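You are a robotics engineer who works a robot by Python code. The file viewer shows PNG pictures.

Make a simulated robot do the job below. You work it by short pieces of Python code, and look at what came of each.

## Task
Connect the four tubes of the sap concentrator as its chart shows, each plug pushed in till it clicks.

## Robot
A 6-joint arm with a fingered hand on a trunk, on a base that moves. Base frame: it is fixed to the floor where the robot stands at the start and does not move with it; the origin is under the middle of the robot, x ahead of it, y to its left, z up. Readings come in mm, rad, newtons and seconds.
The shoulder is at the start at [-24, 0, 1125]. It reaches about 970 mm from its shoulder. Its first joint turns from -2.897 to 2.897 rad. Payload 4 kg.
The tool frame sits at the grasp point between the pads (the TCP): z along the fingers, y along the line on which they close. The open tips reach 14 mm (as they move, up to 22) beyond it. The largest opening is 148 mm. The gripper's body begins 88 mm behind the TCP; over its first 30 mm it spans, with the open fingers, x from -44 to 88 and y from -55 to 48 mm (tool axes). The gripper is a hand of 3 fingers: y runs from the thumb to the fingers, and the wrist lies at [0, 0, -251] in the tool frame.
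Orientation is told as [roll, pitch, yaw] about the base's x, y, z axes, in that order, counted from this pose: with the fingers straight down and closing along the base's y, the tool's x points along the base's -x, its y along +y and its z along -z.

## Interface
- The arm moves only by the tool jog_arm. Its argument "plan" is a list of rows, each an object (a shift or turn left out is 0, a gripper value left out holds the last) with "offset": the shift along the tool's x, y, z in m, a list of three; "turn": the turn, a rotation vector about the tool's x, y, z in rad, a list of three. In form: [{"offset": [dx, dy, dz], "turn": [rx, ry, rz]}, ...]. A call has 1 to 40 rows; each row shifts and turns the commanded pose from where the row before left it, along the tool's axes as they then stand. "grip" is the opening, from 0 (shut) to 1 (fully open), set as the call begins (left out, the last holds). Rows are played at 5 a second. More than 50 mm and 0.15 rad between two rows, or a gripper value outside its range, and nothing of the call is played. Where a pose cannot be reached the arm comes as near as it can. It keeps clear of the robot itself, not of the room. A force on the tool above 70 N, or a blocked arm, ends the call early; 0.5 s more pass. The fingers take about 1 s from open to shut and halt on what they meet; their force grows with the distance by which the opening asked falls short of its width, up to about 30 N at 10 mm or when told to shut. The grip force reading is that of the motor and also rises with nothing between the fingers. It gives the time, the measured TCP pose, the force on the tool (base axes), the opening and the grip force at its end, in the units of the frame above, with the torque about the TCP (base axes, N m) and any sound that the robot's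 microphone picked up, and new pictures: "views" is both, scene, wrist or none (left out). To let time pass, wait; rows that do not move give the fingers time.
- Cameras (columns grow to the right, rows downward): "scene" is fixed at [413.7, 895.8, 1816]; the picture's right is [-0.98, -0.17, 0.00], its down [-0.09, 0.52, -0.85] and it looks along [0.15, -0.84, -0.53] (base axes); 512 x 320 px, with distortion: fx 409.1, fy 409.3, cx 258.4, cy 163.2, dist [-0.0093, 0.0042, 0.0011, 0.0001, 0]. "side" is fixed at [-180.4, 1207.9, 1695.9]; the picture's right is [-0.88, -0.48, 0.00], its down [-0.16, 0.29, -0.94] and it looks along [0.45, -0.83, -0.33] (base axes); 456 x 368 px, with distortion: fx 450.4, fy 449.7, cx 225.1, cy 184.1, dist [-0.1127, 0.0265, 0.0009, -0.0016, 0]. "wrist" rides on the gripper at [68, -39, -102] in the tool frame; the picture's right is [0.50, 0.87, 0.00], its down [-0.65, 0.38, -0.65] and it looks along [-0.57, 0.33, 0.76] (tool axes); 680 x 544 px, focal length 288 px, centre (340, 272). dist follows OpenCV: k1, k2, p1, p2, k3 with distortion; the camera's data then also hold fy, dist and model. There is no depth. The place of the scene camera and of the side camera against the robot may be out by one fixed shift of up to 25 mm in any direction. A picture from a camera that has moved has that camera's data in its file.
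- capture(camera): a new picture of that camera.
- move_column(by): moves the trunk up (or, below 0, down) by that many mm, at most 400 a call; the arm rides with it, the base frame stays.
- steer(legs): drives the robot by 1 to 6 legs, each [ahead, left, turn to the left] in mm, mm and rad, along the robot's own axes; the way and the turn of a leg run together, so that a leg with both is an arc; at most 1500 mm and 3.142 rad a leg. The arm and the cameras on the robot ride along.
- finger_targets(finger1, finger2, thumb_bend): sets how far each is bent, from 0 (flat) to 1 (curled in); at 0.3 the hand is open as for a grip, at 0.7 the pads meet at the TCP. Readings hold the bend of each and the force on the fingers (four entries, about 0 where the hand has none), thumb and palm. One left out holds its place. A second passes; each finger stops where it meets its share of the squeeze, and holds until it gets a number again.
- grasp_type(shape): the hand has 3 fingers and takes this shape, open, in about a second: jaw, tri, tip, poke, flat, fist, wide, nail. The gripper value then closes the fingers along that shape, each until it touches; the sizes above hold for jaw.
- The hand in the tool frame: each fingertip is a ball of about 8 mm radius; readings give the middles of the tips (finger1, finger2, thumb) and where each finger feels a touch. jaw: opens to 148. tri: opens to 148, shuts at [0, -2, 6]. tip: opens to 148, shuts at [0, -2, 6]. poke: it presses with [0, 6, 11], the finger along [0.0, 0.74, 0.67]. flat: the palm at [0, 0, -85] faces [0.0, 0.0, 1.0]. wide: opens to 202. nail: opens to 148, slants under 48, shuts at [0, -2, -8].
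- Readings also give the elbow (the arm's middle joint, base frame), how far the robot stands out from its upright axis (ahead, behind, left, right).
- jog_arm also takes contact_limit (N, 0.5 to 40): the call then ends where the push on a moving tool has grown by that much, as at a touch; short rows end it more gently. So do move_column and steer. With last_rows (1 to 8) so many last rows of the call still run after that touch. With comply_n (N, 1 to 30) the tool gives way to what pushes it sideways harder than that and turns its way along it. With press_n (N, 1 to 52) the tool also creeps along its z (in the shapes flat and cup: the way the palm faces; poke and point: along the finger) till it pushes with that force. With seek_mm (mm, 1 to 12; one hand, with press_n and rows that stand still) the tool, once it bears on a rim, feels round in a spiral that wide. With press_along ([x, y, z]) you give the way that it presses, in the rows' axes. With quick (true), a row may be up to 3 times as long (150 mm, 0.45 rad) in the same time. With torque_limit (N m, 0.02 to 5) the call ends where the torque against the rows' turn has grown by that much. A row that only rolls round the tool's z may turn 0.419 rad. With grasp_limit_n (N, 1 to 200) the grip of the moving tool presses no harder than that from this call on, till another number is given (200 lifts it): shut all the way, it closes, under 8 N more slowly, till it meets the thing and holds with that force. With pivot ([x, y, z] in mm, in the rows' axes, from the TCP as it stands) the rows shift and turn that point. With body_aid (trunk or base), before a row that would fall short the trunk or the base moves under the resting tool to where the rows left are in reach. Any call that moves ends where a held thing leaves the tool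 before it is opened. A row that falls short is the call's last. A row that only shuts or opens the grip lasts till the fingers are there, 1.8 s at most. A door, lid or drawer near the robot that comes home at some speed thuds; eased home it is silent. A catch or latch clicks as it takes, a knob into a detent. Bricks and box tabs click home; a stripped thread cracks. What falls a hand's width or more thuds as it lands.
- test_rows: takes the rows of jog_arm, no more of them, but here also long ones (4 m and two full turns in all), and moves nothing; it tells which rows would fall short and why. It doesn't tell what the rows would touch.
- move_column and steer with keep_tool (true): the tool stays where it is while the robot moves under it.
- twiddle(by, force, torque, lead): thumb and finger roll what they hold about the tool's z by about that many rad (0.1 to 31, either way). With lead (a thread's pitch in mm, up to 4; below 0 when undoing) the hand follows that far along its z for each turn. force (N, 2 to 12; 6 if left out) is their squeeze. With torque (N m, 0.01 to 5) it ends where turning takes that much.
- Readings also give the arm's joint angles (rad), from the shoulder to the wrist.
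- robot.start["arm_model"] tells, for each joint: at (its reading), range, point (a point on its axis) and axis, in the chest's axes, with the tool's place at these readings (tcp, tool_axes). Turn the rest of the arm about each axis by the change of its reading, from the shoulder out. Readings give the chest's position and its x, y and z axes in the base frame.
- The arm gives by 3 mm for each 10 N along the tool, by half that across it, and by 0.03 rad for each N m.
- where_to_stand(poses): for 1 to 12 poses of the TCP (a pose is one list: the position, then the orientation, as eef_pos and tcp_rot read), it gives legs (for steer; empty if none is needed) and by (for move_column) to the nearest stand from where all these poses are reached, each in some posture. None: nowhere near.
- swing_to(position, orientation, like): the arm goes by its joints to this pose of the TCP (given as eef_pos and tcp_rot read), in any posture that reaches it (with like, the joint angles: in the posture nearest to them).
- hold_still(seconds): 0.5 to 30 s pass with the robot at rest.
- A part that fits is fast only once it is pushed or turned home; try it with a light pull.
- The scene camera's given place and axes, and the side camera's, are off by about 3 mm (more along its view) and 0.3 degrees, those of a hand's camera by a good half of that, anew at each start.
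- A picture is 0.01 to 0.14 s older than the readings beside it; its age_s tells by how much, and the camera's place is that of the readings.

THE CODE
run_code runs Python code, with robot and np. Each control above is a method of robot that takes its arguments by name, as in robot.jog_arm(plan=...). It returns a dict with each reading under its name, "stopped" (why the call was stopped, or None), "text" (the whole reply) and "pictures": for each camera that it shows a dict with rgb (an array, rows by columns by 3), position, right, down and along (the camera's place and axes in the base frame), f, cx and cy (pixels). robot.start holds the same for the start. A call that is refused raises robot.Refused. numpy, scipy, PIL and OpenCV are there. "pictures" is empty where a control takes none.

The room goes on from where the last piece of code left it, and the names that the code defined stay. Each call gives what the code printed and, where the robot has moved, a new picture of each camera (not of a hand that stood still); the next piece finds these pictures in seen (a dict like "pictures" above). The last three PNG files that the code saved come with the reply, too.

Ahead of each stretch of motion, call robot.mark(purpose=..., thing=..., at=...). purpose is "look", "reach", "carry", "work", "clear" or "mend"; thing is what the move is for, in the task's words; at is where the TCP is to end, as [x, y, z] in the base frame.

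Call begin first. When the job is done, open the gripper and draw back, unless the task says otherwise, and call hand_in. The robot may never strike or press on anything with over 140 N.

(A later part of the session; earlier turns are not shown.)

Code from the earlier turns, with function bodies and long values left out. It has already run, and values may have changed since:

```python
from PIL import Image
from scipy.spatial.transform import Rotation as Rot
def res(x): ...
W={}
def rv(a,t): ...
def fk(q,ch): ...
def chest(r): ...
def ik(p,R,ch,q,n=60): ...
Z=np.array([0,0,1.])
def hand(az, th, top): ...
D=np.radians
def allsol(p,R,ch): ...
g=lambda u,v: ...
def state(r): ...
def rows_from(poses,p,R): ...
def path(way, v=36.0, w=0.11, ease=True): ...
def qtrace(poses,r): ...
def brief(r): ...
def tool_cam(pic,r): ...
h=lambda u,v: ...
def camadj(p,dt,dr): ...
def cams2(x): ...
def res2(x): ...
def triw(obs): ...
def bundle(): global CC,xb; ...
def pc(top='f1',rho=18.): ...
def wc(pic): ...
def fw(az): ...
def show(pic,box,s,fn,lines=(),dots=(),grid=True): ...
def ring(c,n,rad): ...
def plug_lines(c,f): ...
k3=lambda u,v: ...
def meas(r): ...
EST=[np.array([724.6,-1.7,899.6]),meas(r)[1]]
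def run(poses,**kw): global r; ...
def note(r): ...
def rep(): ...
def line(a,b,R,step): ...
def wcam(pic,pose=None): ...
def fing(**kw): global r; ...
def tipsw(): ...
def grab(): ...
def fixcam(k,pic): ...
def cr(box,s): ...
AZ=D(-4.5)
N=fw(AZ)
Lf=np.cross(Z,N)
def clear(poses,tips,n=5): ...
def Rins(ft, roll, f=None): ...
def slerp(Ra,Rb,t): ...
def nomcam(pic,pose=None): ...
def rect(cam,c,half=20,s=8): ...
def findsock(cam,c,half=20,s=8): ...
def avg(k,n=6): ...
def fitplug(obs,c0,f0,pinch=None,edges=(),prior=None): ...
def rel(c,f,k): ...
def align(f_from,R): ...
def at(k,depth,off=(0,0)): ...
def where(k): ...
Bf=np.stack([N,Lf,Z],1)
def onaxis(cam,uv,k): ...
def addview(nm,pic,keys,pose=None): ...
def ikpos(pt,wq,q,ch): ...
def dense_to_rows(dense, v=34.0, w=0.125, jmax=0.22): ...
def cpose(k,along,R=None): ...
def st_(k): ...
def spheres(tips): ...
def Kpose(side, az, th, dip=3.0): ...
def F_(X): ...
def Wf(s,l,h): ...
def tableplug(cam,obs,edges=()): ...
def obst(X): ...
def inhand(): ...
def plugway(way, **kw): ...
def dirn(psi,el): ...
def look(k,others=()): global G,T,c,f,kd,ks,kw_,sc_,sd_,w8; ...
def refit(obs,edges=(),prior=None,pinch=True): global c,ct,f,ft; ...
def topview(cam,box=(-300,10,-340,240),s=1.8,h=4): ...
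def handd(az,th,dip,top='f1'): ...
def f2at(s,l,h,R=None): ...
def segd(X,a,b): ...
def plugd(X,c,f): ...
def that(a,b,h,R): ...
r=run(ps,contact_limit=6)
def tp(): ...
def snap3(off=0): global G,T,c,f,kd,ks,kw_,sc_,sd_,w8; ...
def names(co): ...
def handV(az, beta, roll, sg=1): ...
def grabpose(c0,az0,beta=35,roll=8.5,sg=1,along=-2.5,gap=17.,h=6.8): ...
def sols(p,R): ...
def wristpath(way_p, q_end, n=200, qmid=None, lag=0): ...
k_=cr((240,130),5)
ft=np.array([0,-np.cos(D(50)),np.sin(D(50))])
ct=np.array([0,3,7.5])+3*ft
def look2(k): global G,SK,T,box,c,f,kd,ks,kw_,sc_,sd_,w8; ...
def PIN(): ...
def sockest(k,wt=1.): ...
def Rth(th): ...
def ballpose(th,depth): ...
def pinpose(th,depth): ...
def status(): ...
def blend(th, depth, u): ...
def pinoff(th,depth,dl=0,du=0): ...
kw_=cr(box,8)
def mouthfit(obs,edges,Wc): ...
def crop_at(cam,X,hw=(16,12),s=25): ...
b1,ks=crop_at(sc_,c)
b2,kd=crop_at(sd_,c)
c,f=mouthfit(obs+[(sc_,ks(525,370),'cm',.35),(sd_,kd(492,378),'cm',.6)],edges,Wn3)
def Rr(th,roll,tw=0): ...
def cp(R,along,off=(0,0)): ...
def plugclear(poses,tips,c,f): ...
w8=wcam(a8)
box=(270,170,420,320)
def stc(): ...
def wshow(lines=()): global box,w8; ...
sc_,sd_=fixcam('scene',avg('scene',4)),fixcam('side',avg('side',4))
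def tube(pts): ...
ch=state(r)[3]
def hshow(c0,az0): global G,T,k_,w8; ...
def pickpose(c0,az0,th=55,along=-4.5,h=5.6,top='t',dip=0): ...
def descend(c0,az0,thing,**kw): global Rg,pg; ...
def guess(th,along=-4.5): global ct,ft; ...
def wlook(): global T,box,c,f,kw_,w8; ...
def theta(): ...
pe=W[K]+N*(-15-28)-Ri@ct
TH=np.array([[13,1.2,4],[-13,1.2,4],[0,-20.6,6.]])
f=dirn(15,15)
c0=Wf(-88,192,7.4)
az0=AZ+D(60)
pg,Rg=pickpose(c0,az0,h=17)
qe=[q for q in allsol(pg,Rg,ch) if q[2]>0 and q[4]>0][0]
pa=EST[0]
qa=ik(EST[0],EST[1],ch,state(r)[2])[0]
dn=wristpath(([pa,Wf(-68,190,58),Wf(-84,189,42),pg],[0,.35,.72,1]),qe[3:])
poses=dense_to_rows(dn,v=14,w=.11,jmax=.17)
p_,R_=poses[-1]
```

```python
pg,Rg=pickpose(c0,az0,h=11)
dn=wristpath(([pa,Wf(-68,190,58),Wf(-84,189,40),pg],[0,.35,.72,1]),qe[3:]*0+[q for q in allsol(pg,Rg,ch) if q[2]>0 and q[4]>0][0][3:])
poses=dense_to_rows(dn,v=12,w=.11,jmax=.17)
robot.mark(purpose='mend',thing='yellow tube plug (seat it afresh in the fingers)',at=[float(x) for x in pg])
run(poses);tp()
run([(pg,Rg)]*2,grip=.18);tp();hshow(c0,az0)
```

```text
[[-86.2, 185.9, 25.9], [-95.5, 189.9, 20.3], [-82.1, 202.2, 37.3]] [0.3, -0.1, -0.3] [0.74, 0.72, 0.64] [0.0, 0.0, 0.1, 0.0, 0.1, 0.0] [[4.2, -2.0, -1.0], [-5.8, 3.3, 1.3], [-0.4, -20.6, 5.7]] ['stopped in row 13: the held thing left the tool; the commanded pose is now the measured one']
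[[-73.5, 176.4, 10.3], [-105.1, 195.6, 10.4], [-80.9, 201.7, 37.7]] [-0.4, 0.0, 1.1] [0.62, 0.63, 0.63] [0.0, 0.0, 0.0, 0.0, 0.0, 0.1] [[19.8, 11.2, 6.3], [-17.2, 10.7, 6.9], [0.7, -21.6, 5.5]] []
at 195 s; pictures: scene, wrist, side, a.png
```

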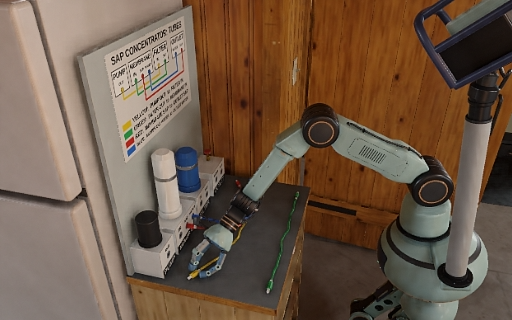

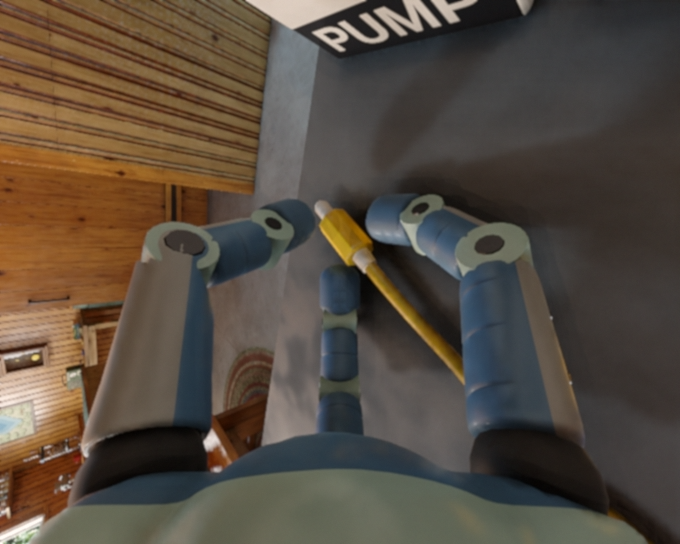

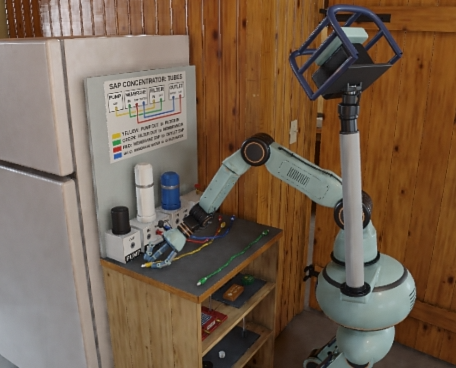

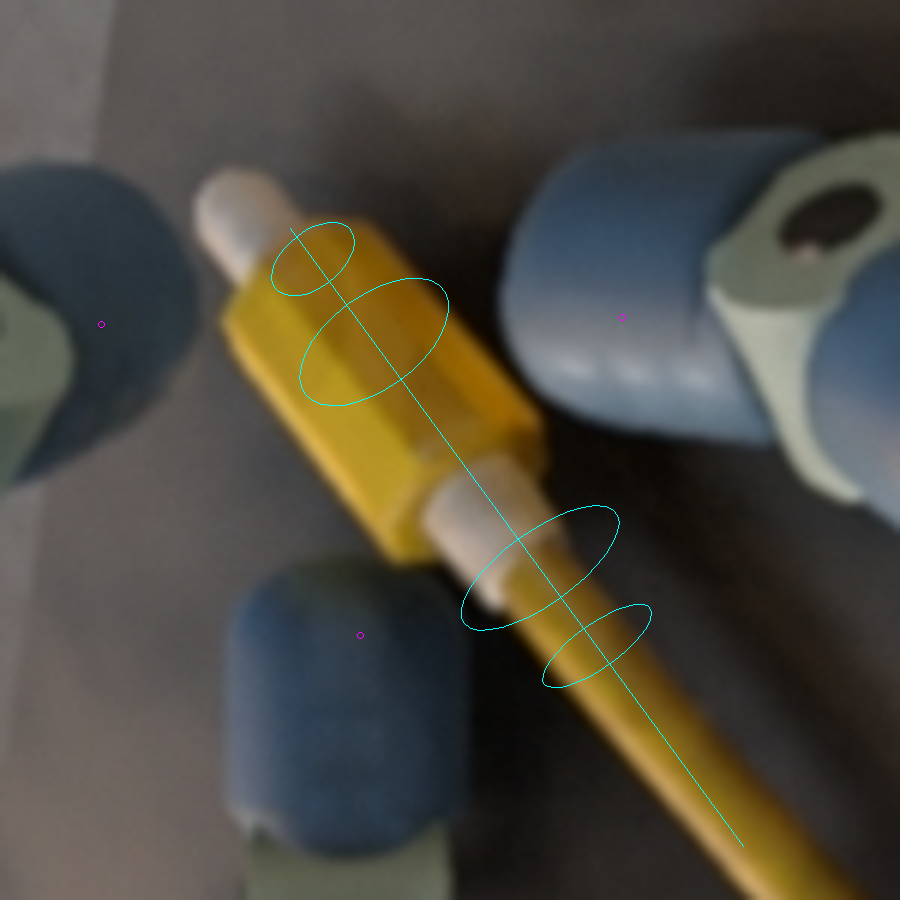

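```python
c0,az0=tableplug(w8,[(k_(238,212),'ball'),(k_(466,495),'rear'),(k_(528,575),'collar')],edges=[(k_(222,322),7.7),(k_(392,560),7.7),(k_(545,428),7.7),(k_(368,222),7.7)])
hshow(c0,az0)
sc_,sd_=fixcam('scene',avg('scene',4)),fixcam('side',avg('side',4))
Image.fromarray(topview(sd_,(-260,10,-380,260),1.5)).save('c.png')
b,_=crop_at(sc_,c0,(20,16));show(sc_,b,20,'b.png',plug_lines(c0,fw(az0)))
```

```text
plug [-84.91 201.14   7.4 ] heading off the panel normal 62.0 res [ 1.69  0.34  0.31  0.07 -0.55 -1.13 -0.59  0.48  0.96 -0.25  0.74]
scene 0.8005147298177083
side 0.8145161931095856
at 195 s; pictures: a.png, c.png, b.png
```

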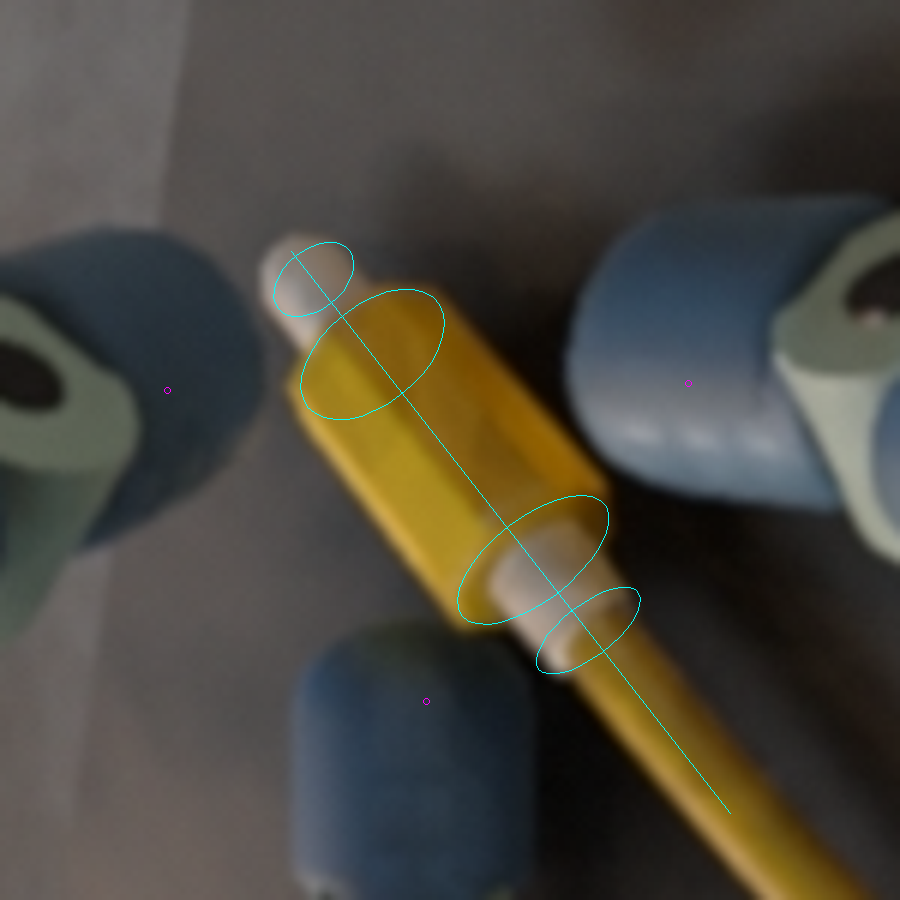

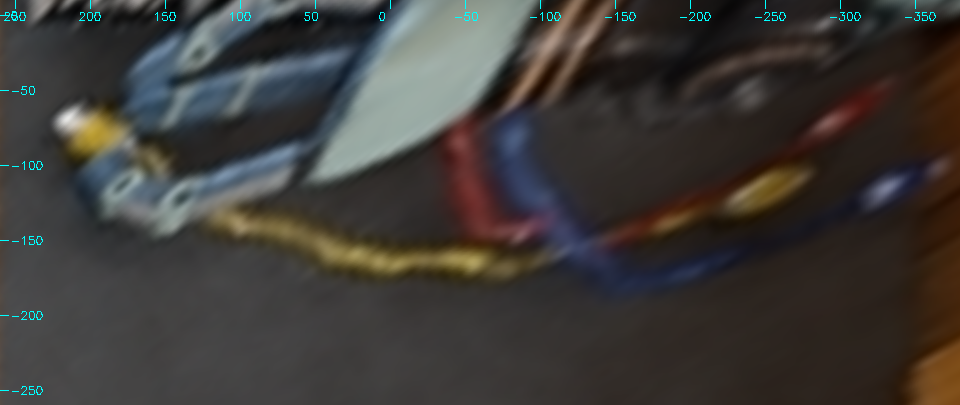

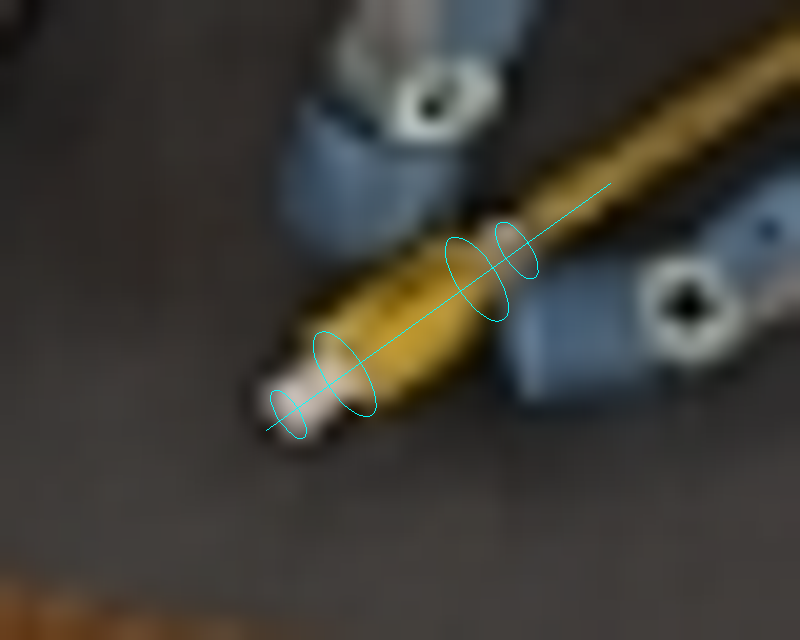

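```python
pg,Rg=pickpose(c0,az0,h=4.8,along=-4)
poses=path([tuple(EST),(pg+Z*5.5,Rg),(pg,Rg)],v=5,w=.05,ease=False)
robot.mark(purpose='mend',thing='yellow tube plug (pinch it afresh)',at=[float(x) for x in pg])
run(poses+[poses[-1]],grip=.17);EST[:]=[pg,Rg];tp();T=tipsw();print('along',(T-c0)@fw(az0),'across',(T-c0)@np.cross(fw(az0),Z))
fing(finger1=.79,finger2=.79);tp();T=tipsw();guess(53);wlook()
```

```text
[[-70.8, 187.4, 9.0], [-102.9, 205.1, 9.5], [-78.5, 211.1, 31.5]] [0.2, -1.1, 5.3] [0.64, 0.64, 0.63] [3.0, 2.7, 0.0, 0.1, 0.1, 0.0] [[18.4, 8.3, 4.9], [-18.3, 7.5, 5.2], [0.6, -20.1, 6.2]] ['touch: [[21.3, 14.6, 10.6], [-20.2, 14.6, 9.4], -]']
along [-5.52 -4.91 11.79] across [ 18.9  -17.81   1.03]
[[-73.5, 190.9, 10.3], [-98.2, 203.9, 10.5], [-78.0, 210.7, 30.1]] [0.7, 1.3, 0.8] [0.67, 0.67, 0.63] [6.5, 6.8, 0.1, 0.1, 0.1, 0.1] [[13.8, 5.0, 4.9], [-14.1, 4.8, 4.7], [0.6, -20.1, 6.2]] ['mean force: [0.23, -0.38, 1.87]', 'touch: [[7.5, 5.4, 5.5], [-8.0, 5.4, 5.0], -]']
wrist 5.793554462226067
at 198 s; pictures: scene, wrist, side, a.png
```

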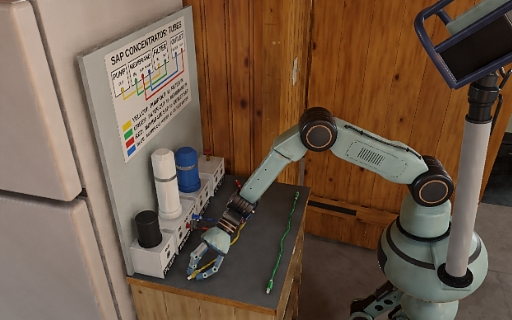

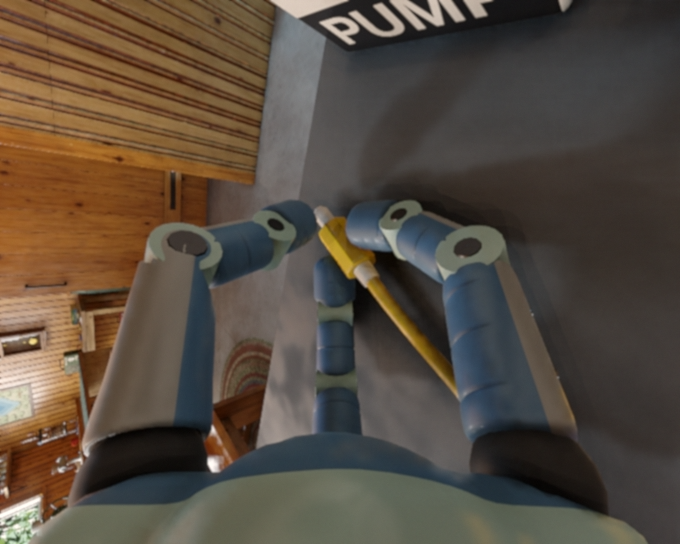

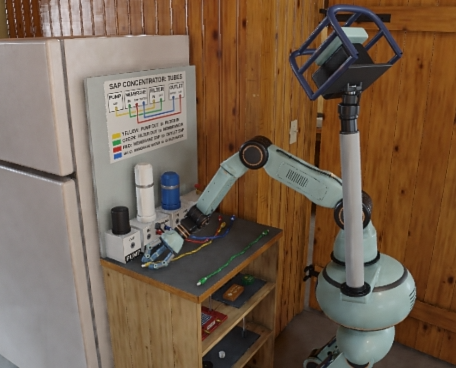

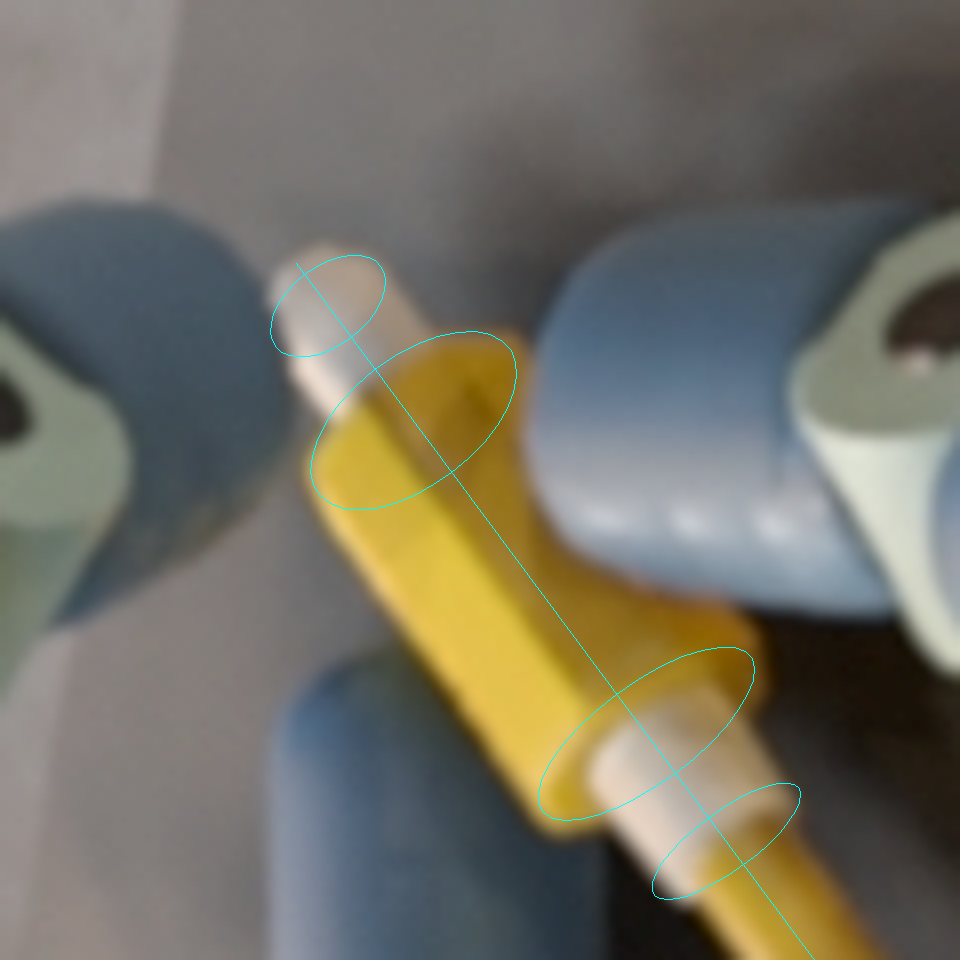

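```python
fing(finger1=.79,finger2=.79);tp();T=tipsw();guess(51);wlook()
ROLL=-5;K='pump';Ri=Rth(48);pe=W[K]+N*(-13-28)-Ri@ct
qe=[q for q in allsol(pe,Ri,ch) if q[2]>0 and q[4]<0][0]
pa=EST[0];qa=ik(EST[0],EST[1],ch,state(r)[2])[0]
Ro=hand(AZ+D(64),D(57),'t');po=Wf(-60,264,36)-Ro@ct;qo=[q for q in allsol(po,Ro,ch) if q[2]>0 and q[4]>0][0]
print(qa,qo,qe)
dn=wristpath(([pa,Wf(-80,212,30),po,Wf(-62,240,47),Wf(-58,204,60),pe],[0,.12,.34,.62,.86,1]),qe[3:],qmid=[(.3,qo[3:]),(.9,qe[3:]+[.0,.06,-.04])])
poses=dense_to_rows(dn,v=18,w=.11,jmax=.17);print(len(poses),clear(poses[1:],TH))
for p_,R_ in poses:
    f_=R_@ft;print(F_(p_+R_@ct).round(0),np.degrees([np.arctan2(f_@Lf,f_@N),np.arcsin(f_[2])]).round(0),clear([(p_,R_)],TH,2))
```

```text
[[-74.3, 192.1, 14.7], [-97.1, 204.9, 15.0], [-78.0, 210.6, 30.0]] [0.1, -0.2, -0.3] [0.69, 0.69, 0.63] [11.5, 11.4, 0.1, 0.0, 0.3, 0.0] [[12.5, 0.8, 3.0], [-13.6, 0.2, 3.4], [0.6, -20.1, 6.2]] ['mean force: [0.16, 0.05, -0.13]', 'touch: [[8.4, 1.3, 2.7], [-8.1, 1.2, 4.1], -]']
wrist 7.899125937139562
[-0.13  0.89  1.55  1.77  0.68  0.7 ] [-0.21  0.94  1.36  1.68  0.65  0.87] [-0.48  0.81  1.47  1.54 -0.5   1.89]
17 [('table', (16.4, 'f2tip')), ('box', (16.9, 'cam')), ('black', (24.0, 'cam')), ('tube red', (56.5, 'f1palm')), ('white', (57.1, 'cam'))]
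[-82. 206.  18.] [63.  4.] [('table', (8.7, 'f2tip')), ('box', (32.4, 'cam'))]
[-78. 215.  26.] [63.  5.] [('table', (16.4, 'f2tip')), ('box', (30.4, 'cam'))]
[-72. 231.  30.] [64.  5.] [('table', (20.7, 'f2tip')), ('box', (25.7, 'cam'))]
[-66. 248.  33.] [64.  5.] [('box', (20.9, 'cam')), ('table', (22.9, 'f2tip'))]
[-60. 264.  36.] [63.  5.] [('box', (16.9, 'cam')), ('black', (24.0, 'cam'))]
[-60. 262.  38.] [58.  2.] [('box', (21.1, 'cam')), ('black', (26.5, 'cam'))]
[-59. 258.  39.] [53. -1.] [('box', (26.7, 'cam')), ('table', (29.0, 'f1tip'))]
[-59. 254.  40.] [48. -4.] [('table', (30.2, 'f1tip')), ('box', (33.4, 'cam'))]
[-58. 249.  41.] [42. -6.] [('table', (31.6, 'f1tip')), ('box', (41.0, 'cam'))]
[-57. 245.  43.] [36. -8.] [('table', (33.4, 'f1tip')), ('box', (42.4, 'thdip'))]
[-57. 239.  44.] [30. -9.] [('table', (35.6, 'f1tip')), ('box', (39.1, 'thdip'))]
[-56. 232.  47.] [23. -9.] [('box', (35.5, 'thtip')), ('table', (38.2, 'f2tip'))]
[-55. 224.  50.] [17. -8.] [('box', (33.0, 'thtip')), ('table', (40.8, 'f2tip'))]
[-53. 214.  53.] [11. -7.] [('box', (31.7, 'thtip')), ('table', (43.7, 'f2tip'))]
[-52. 204.  57.] [ 5. -5.] [('box', (30.3, 'thtip')), ('black', (45.1, 'thtip'))]
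[-46. 195.  59.] [ 1. -4.] [('box', (24.9, 'thtip')), ('black', (38.5, 'thtip'))]
[-41. 191.  60.] [-0. -3.] [('box', (20.3, 'thtip')), ('black', (33.7, 'thtip'))]
at 199 s; pictures: scene, wrist, side, a.png
```

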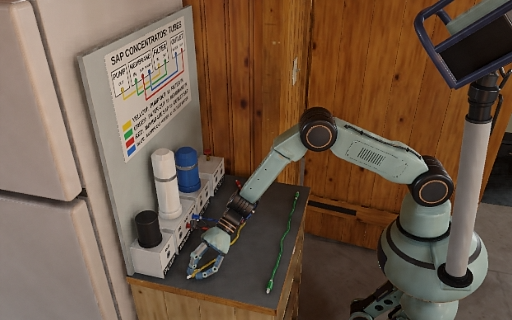

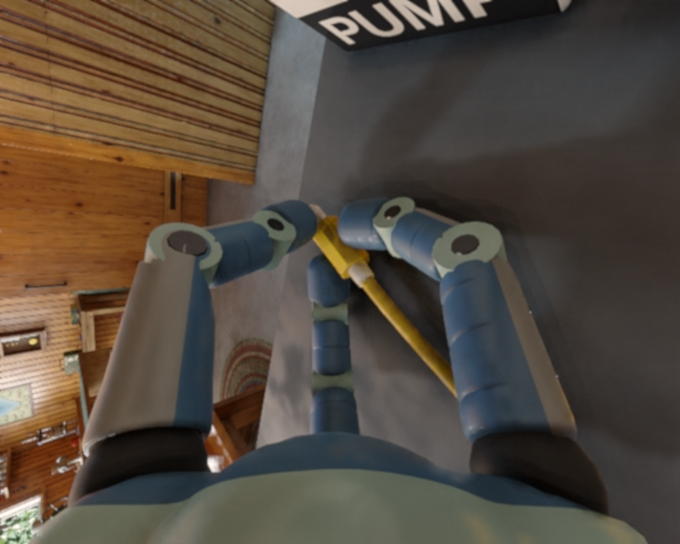

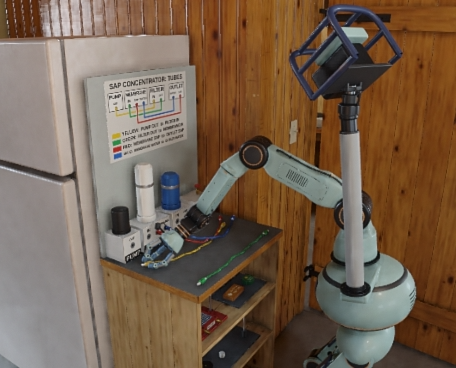

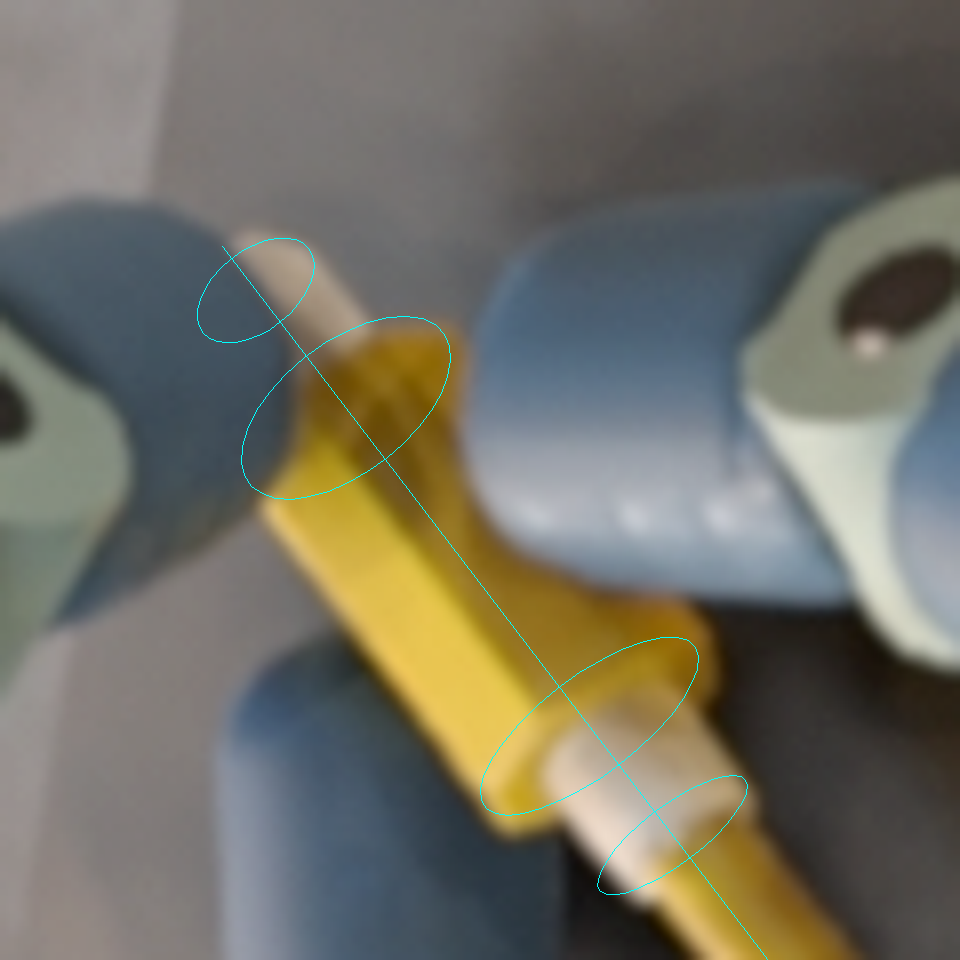

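```python
robot.mark(purpose='carry',thing='yellow tube plug to PUMP OUT',at=[float(x) for x in pe])
run(poses+[poses[-1]]);tp();look2('pump')
```

```text
[[-45.6, 177.6, 61.8], [-46.3, 203.1, 58.2], [-29.3, 190.7, 74.2]] [0.5, -0.2, 0.1] [0.69, 0.69, 0.64] [11.8, 11.5, 0.0, 0.0, 0.7, 0.0] [[12.5, 0.8, 3.0], [-13.2, 2.3, 3.5], [0.6, -20.1, 6.2]] ['touch: [[7.8, 1.2, 2.9], [-8.2, 2.3, 4.0], [-0.7, -14.6, 9.9]]']
wrist 7.634145220588235
pump [-0.   -2.05  2.07] (56, array([ 2.05, -2.07, 11.75]), np.float64(0.07))
scene 0.8076985677083334
side 0.8260591469616069
at 204 s; pictures: scene, wrist, side, a.png, b.png, c.png
```

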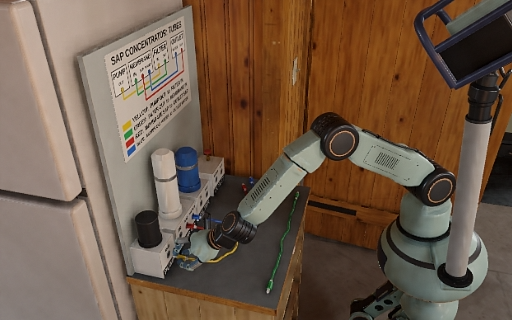

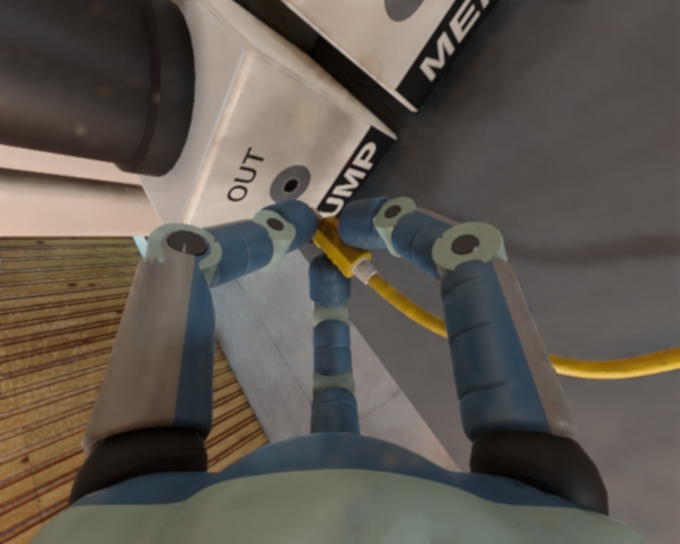

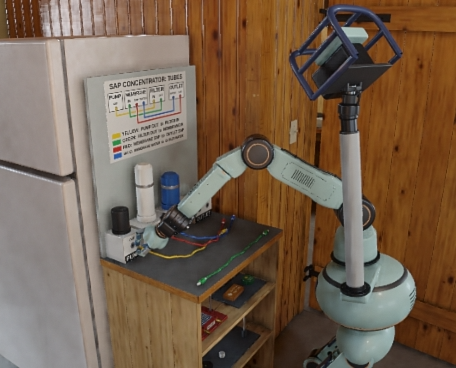

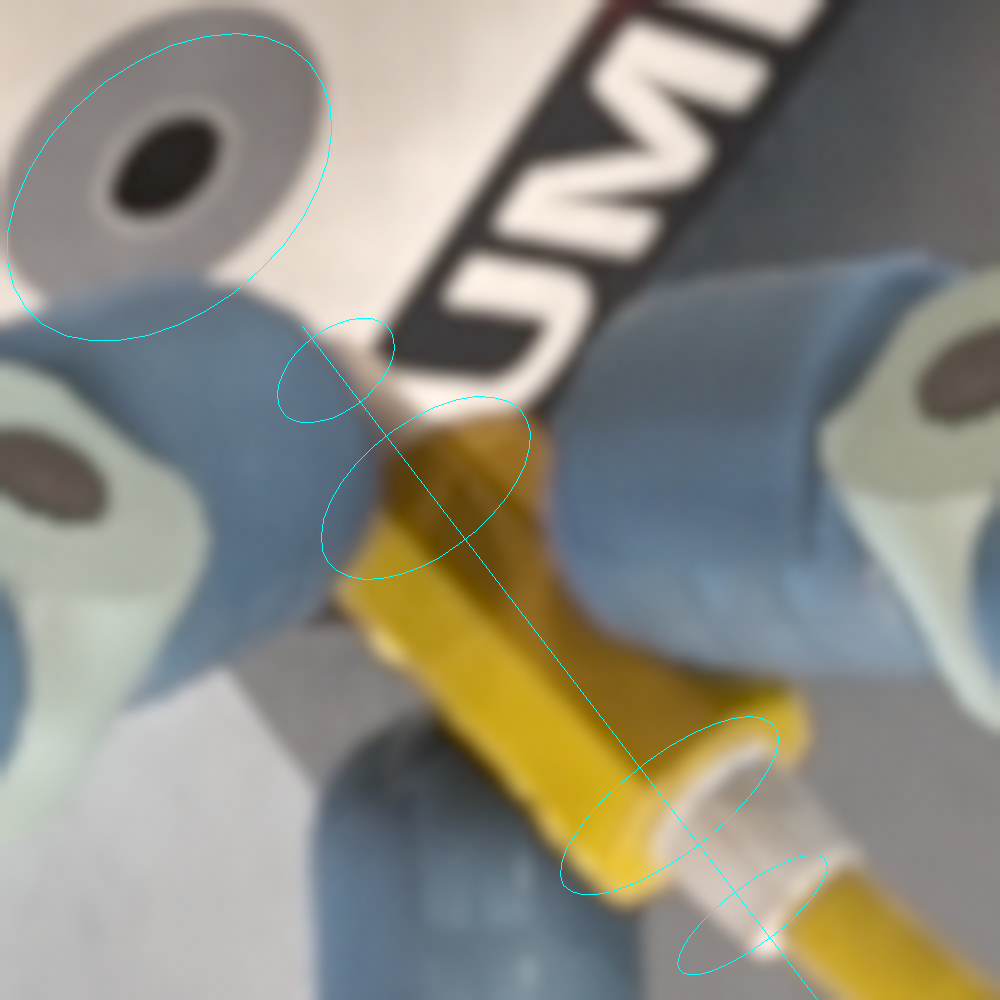

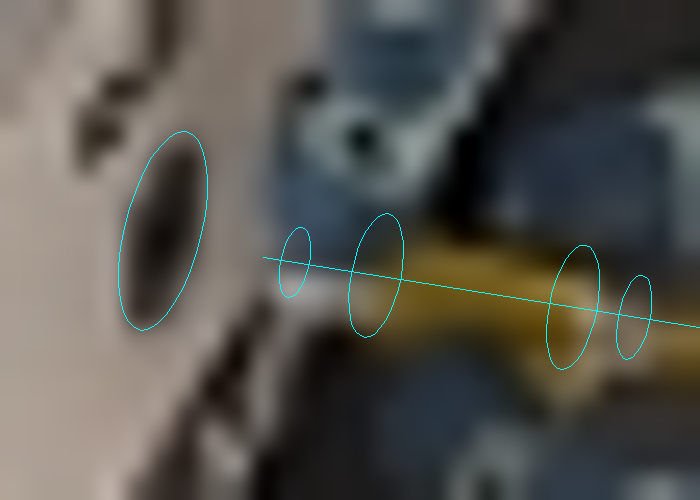

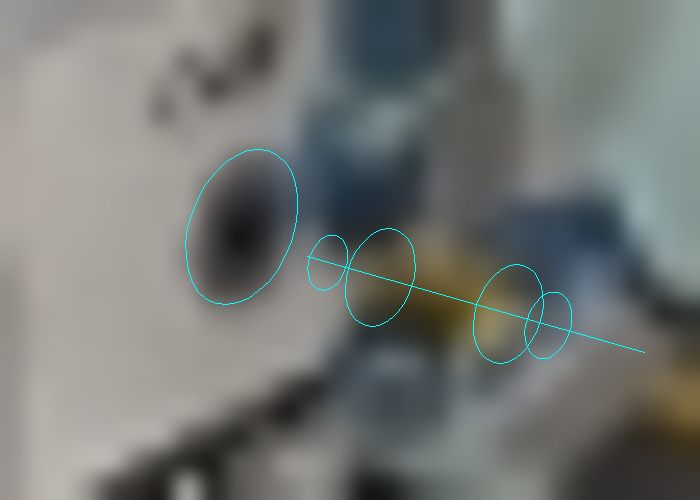

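```python
refit([(w8,kw_(706,803),'rear',.7),(w8,kw_(812,905),'collar',.5),(w8,kw_(435,505),'front',1.)],edges=[(w8,kw_(335,595),7.7,.4),(w8,kw_(610,903),7.7,.4),(w8,kw_(808,700),7.7,.4),(w8,kw_(535,418),7.7,.4),(w8,kw_(415,405),4.2,.4),(w8,kw_(345,335),4.2,.4)])
print('theta',theta());rel(c,f,'pump');Wn=sockest('pump');print((Wn-W['pump'])@Bf)
tt=EST[0]+EST[1]@np.array(r['touch'][2]);d=tt-c;print('thumb touch',d@f,np.linalg.norm(d-f*(d@f)))
show(w8,box,8,'a.png',plug_lines(c,f)+[ring(Wn,N,11.8),np.array([Wn,Wn-N*60])])
b,_=crop_at(sc_,c+f*10,(14,10));show(sc_,b,25,'b.png',plug_lines(c,f)+[ring(W['pump'],N,11.8)])
```

```text
plug [813.62  48.36 919.19] az -0.2 el 1.0 sd [0.63 0.6  1.19] [1.24 2.47] res [ 0.91 -0.1  -0.46 -0.05 -0.82  0.69 -0.42  0.61  0.25  1.63 -0.93 -1.    0.14 -0.72  0.23 -0.37]
tool [ 0.18 -0.44  6.45] [-0.07 -0.68  0.73] along [-4.6  -2.69] off-chord 0.5
theta 46.668136298670014
tip: depth -14.1 left 1.5 up -0.1 | yaw 4.3 pitch 1.0
[ 1.37 -1.24  0.58]
thumb touch 12.256972614380862 7.930807495134328
at 204 s; pictures: a.png, b.png
```

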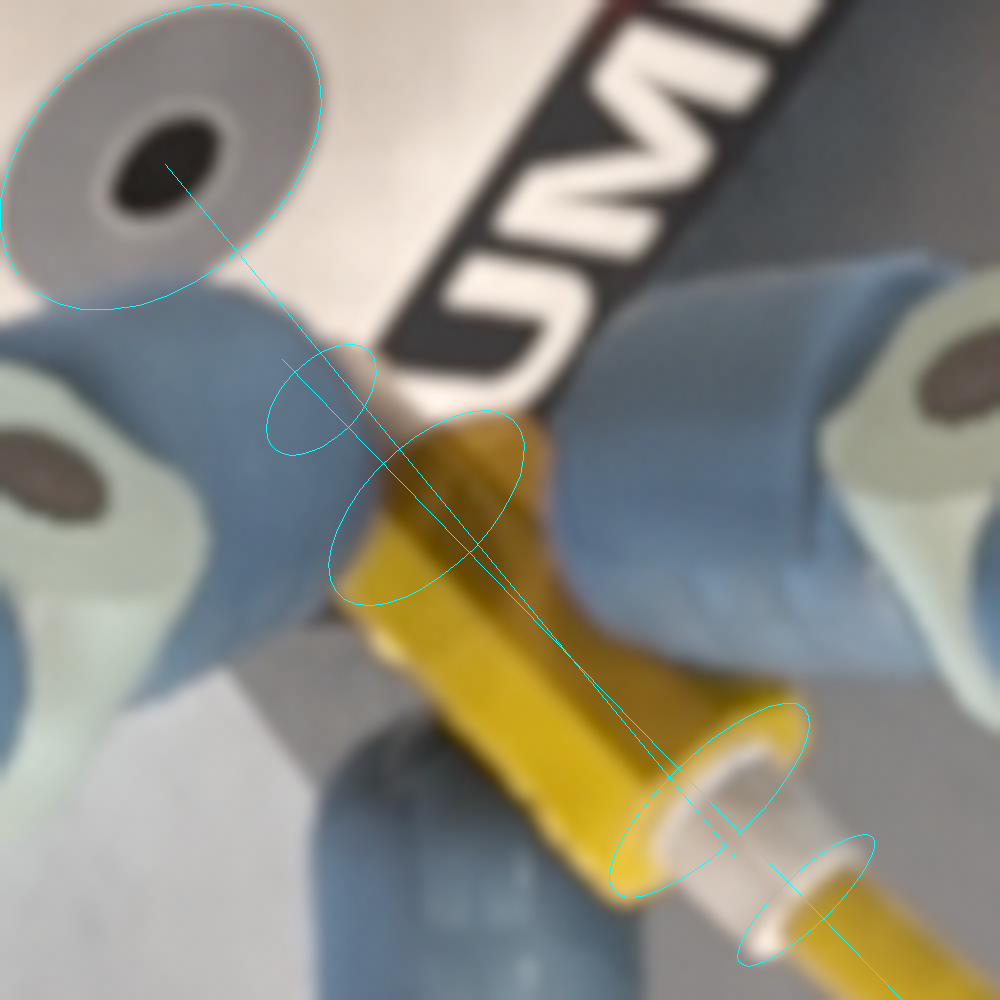

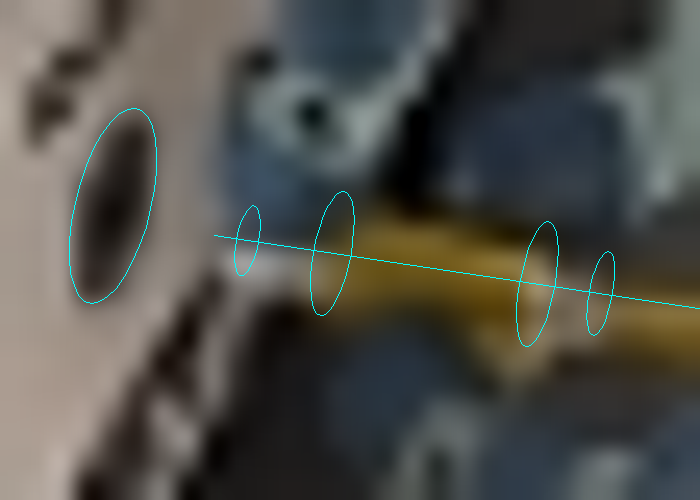

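```python
def aimpose(depth,pitch=3.,yaw=0.):
    fd=dirn(yaw,pitch);v=np.cross(f_m,fd);R=Rot.from_rotvec(v/np.linalg.norm(v)*np.arcsin(np.linalg.norm(v))).as_matrix()@R_m
    return Wn+N*(depth-4.2)-R@(ct+23.8*ft),R
def status():
    pm,Rm=meas(r);F=np.array(r['wrist_force'])@Bf;B=(pm+Rm@(ct+23.8*ft)-Wn)@Bf
    print('ball: depth %.1f left %.1f up %.1f'%(B[0]+4.2,B[1],B[2]),'F',F,r['finger forces'],r['fingertips'],note(r))
f_m,R_m=f.copy(),EST[1].copy()
a=path([tuple(EST),aimpose(-5)],v=5,w=.04,ease=False)
robot.mark(purpose='work',thing='yellow tube plug into PUMP OUT',at=[float(x) for x in aimpose(8)[0]])
run(a+[aimpose(d) for d in (-2.5,-.5,1.5,3.5,5,6.5,7.5,8.5)],contact_limit=4);status()
def ishow():
    global w8,box,kw_,c,f
    a8=avg('wrist',2);a8['rgb']=np.clip((a8['rgb']/255.)**.75*295,0,255).astype(np.uint8);pm=meas(r);w8=wcam(a8,pm);box=(275,170,400,295);kw_=cr(box,8)
    show(w8,box,8,'a.png',plug_lines(pm[0]+pm[1]@ct,pm[1]@ft)+[ring(Wn,N,11.8)])
ishow()
```

```text
ball: depth 4.7 left -0.2 up 0.2 F [-1.56  0.68 -0.5 ] [11.5, 12.1, 0.0, 0.0, 0.1, 0.1] [[13.7, 0.6, 4.1], [-13.9, 3.3, 3.3], [0.6, -20.1, 6.2]] ['touch: [[7.7, 3.5, 4.3], [-6.8, 2.9, 4.1], -]', "stopped in row 11: the force on the tool changed by as much as was asked; the commanded pose now lies on the row's line, as far along as the tool got"]
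wrist 8.276678741349482
at 206 s; pictures: scene, wrist, side, a.png
```

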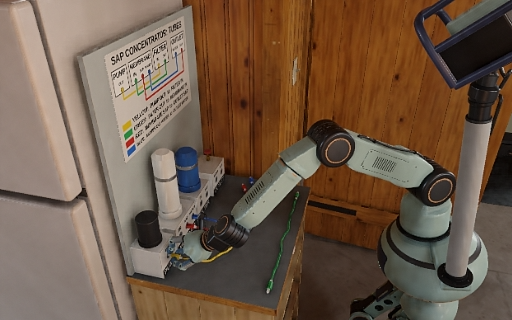

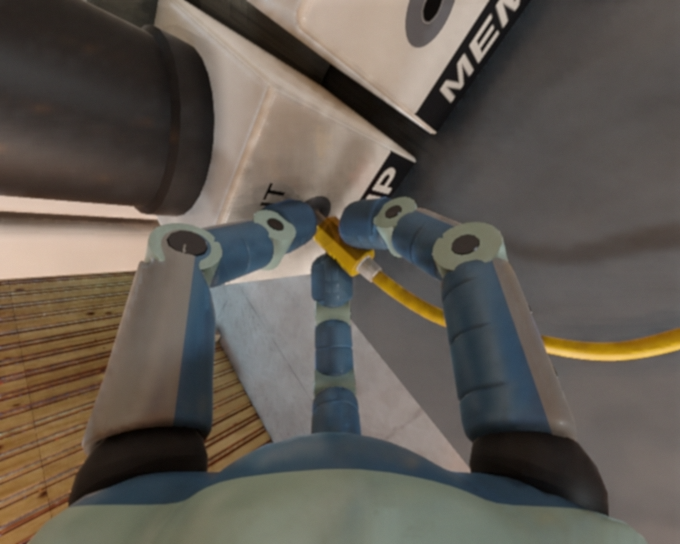

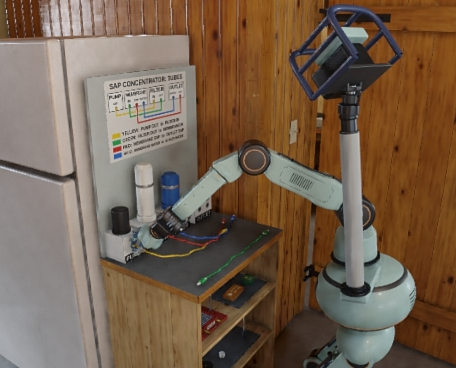

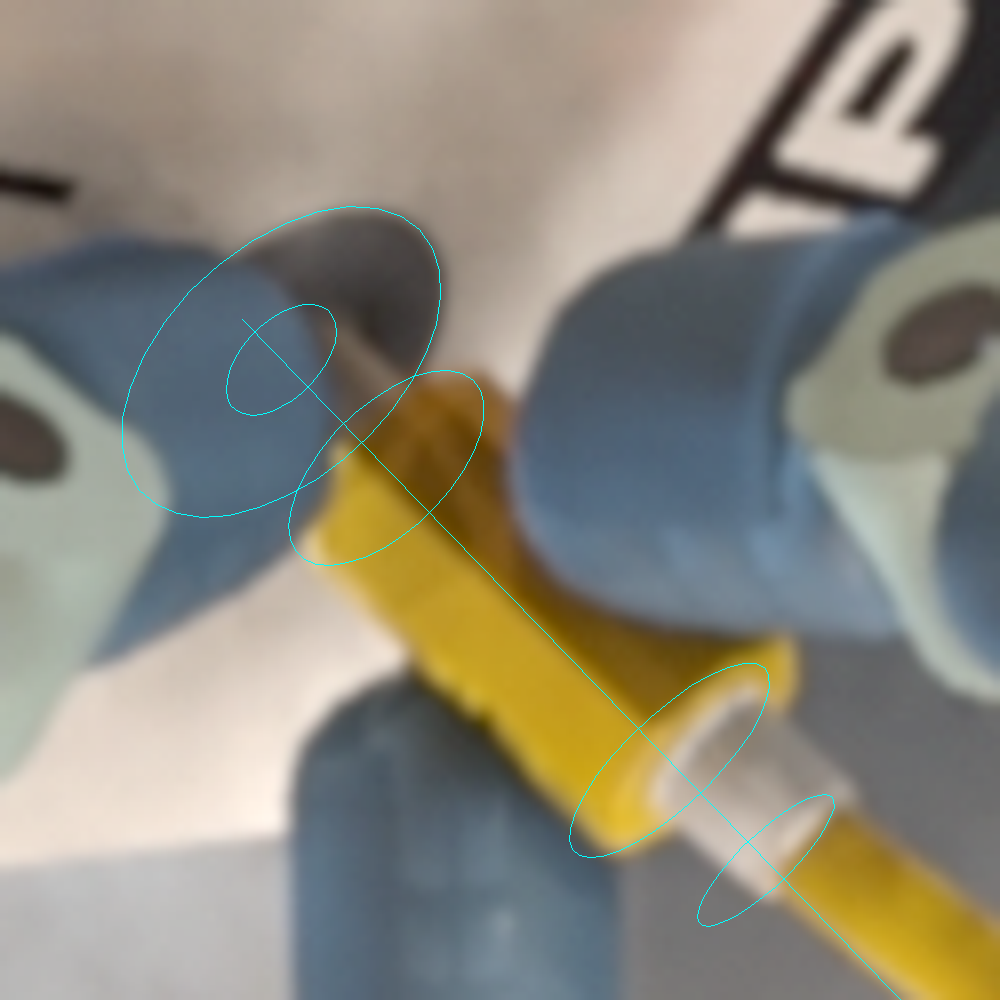

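```python
sc_,sd_=fixcam('scene',avg('scene',5)),fixcam('side',avg('side',5))
obs=[(w8,kw_(697,748),'rear',.7),(w8,kw_(810,843),'collar',.5),(w8,kw_(400,460),'front',1.)]
edges=[(w8,kw_(303,548),7.7),(w8,kw_(605,848),7.7),(w8,kw_(795,650),7.7),(w8,kw_(490,378),7.7),(w8,kw_(385,352),4.2)]
c,f=mouthfit(obs,edges,Wn);pm,Rm=meas(r);print('tool',Rm.T@(c-pm),Rm.T@f)
for t in np.array(r['touch'][:2]): d=pm+Rm@t-c;print('touch along %.1f'%(d@f),'left %.1f up %.1f'%(d@Lf,(d-f*(d@f))[2]))
show(w8,box,8,'a.png',plug_lines(c,f)+[np.array([Wn,Wn-N*60])])
for cam,fn in((sc_,'b.png'),(sd_,'c.png')):
    b,_=crop_at(cam,c,(18,12));cam=dict(cam);cam['rgb']=np.clip((cam['rgb']/255.)**.7*300,0,255).astype(np.uint8);show(cam,b,25,fn,plug_lines(c,f))
```

```text
scene 0.7961710611979167
side 0.8167210939486397
[ 0.76  0.67  7.63 -0.35 -0.06  0.05] [0.92 2.23 4.69 0.33 0.52 0.15] [ 0.82 -0.12 -1.06  0.39 -0.11  0.63 -0.28  0.8  -0.31 -0.68  0.7  -0.59 -0.1   0.19]
tool [0.28 0.96 8.23] [-0.07 -0.74  0.67]
touch along -5.0 left -7.0 up 1.8
touch along -3.7 left 7.5 up 1.1
at 206 s; pictures: a.png, b.png, c.png
```

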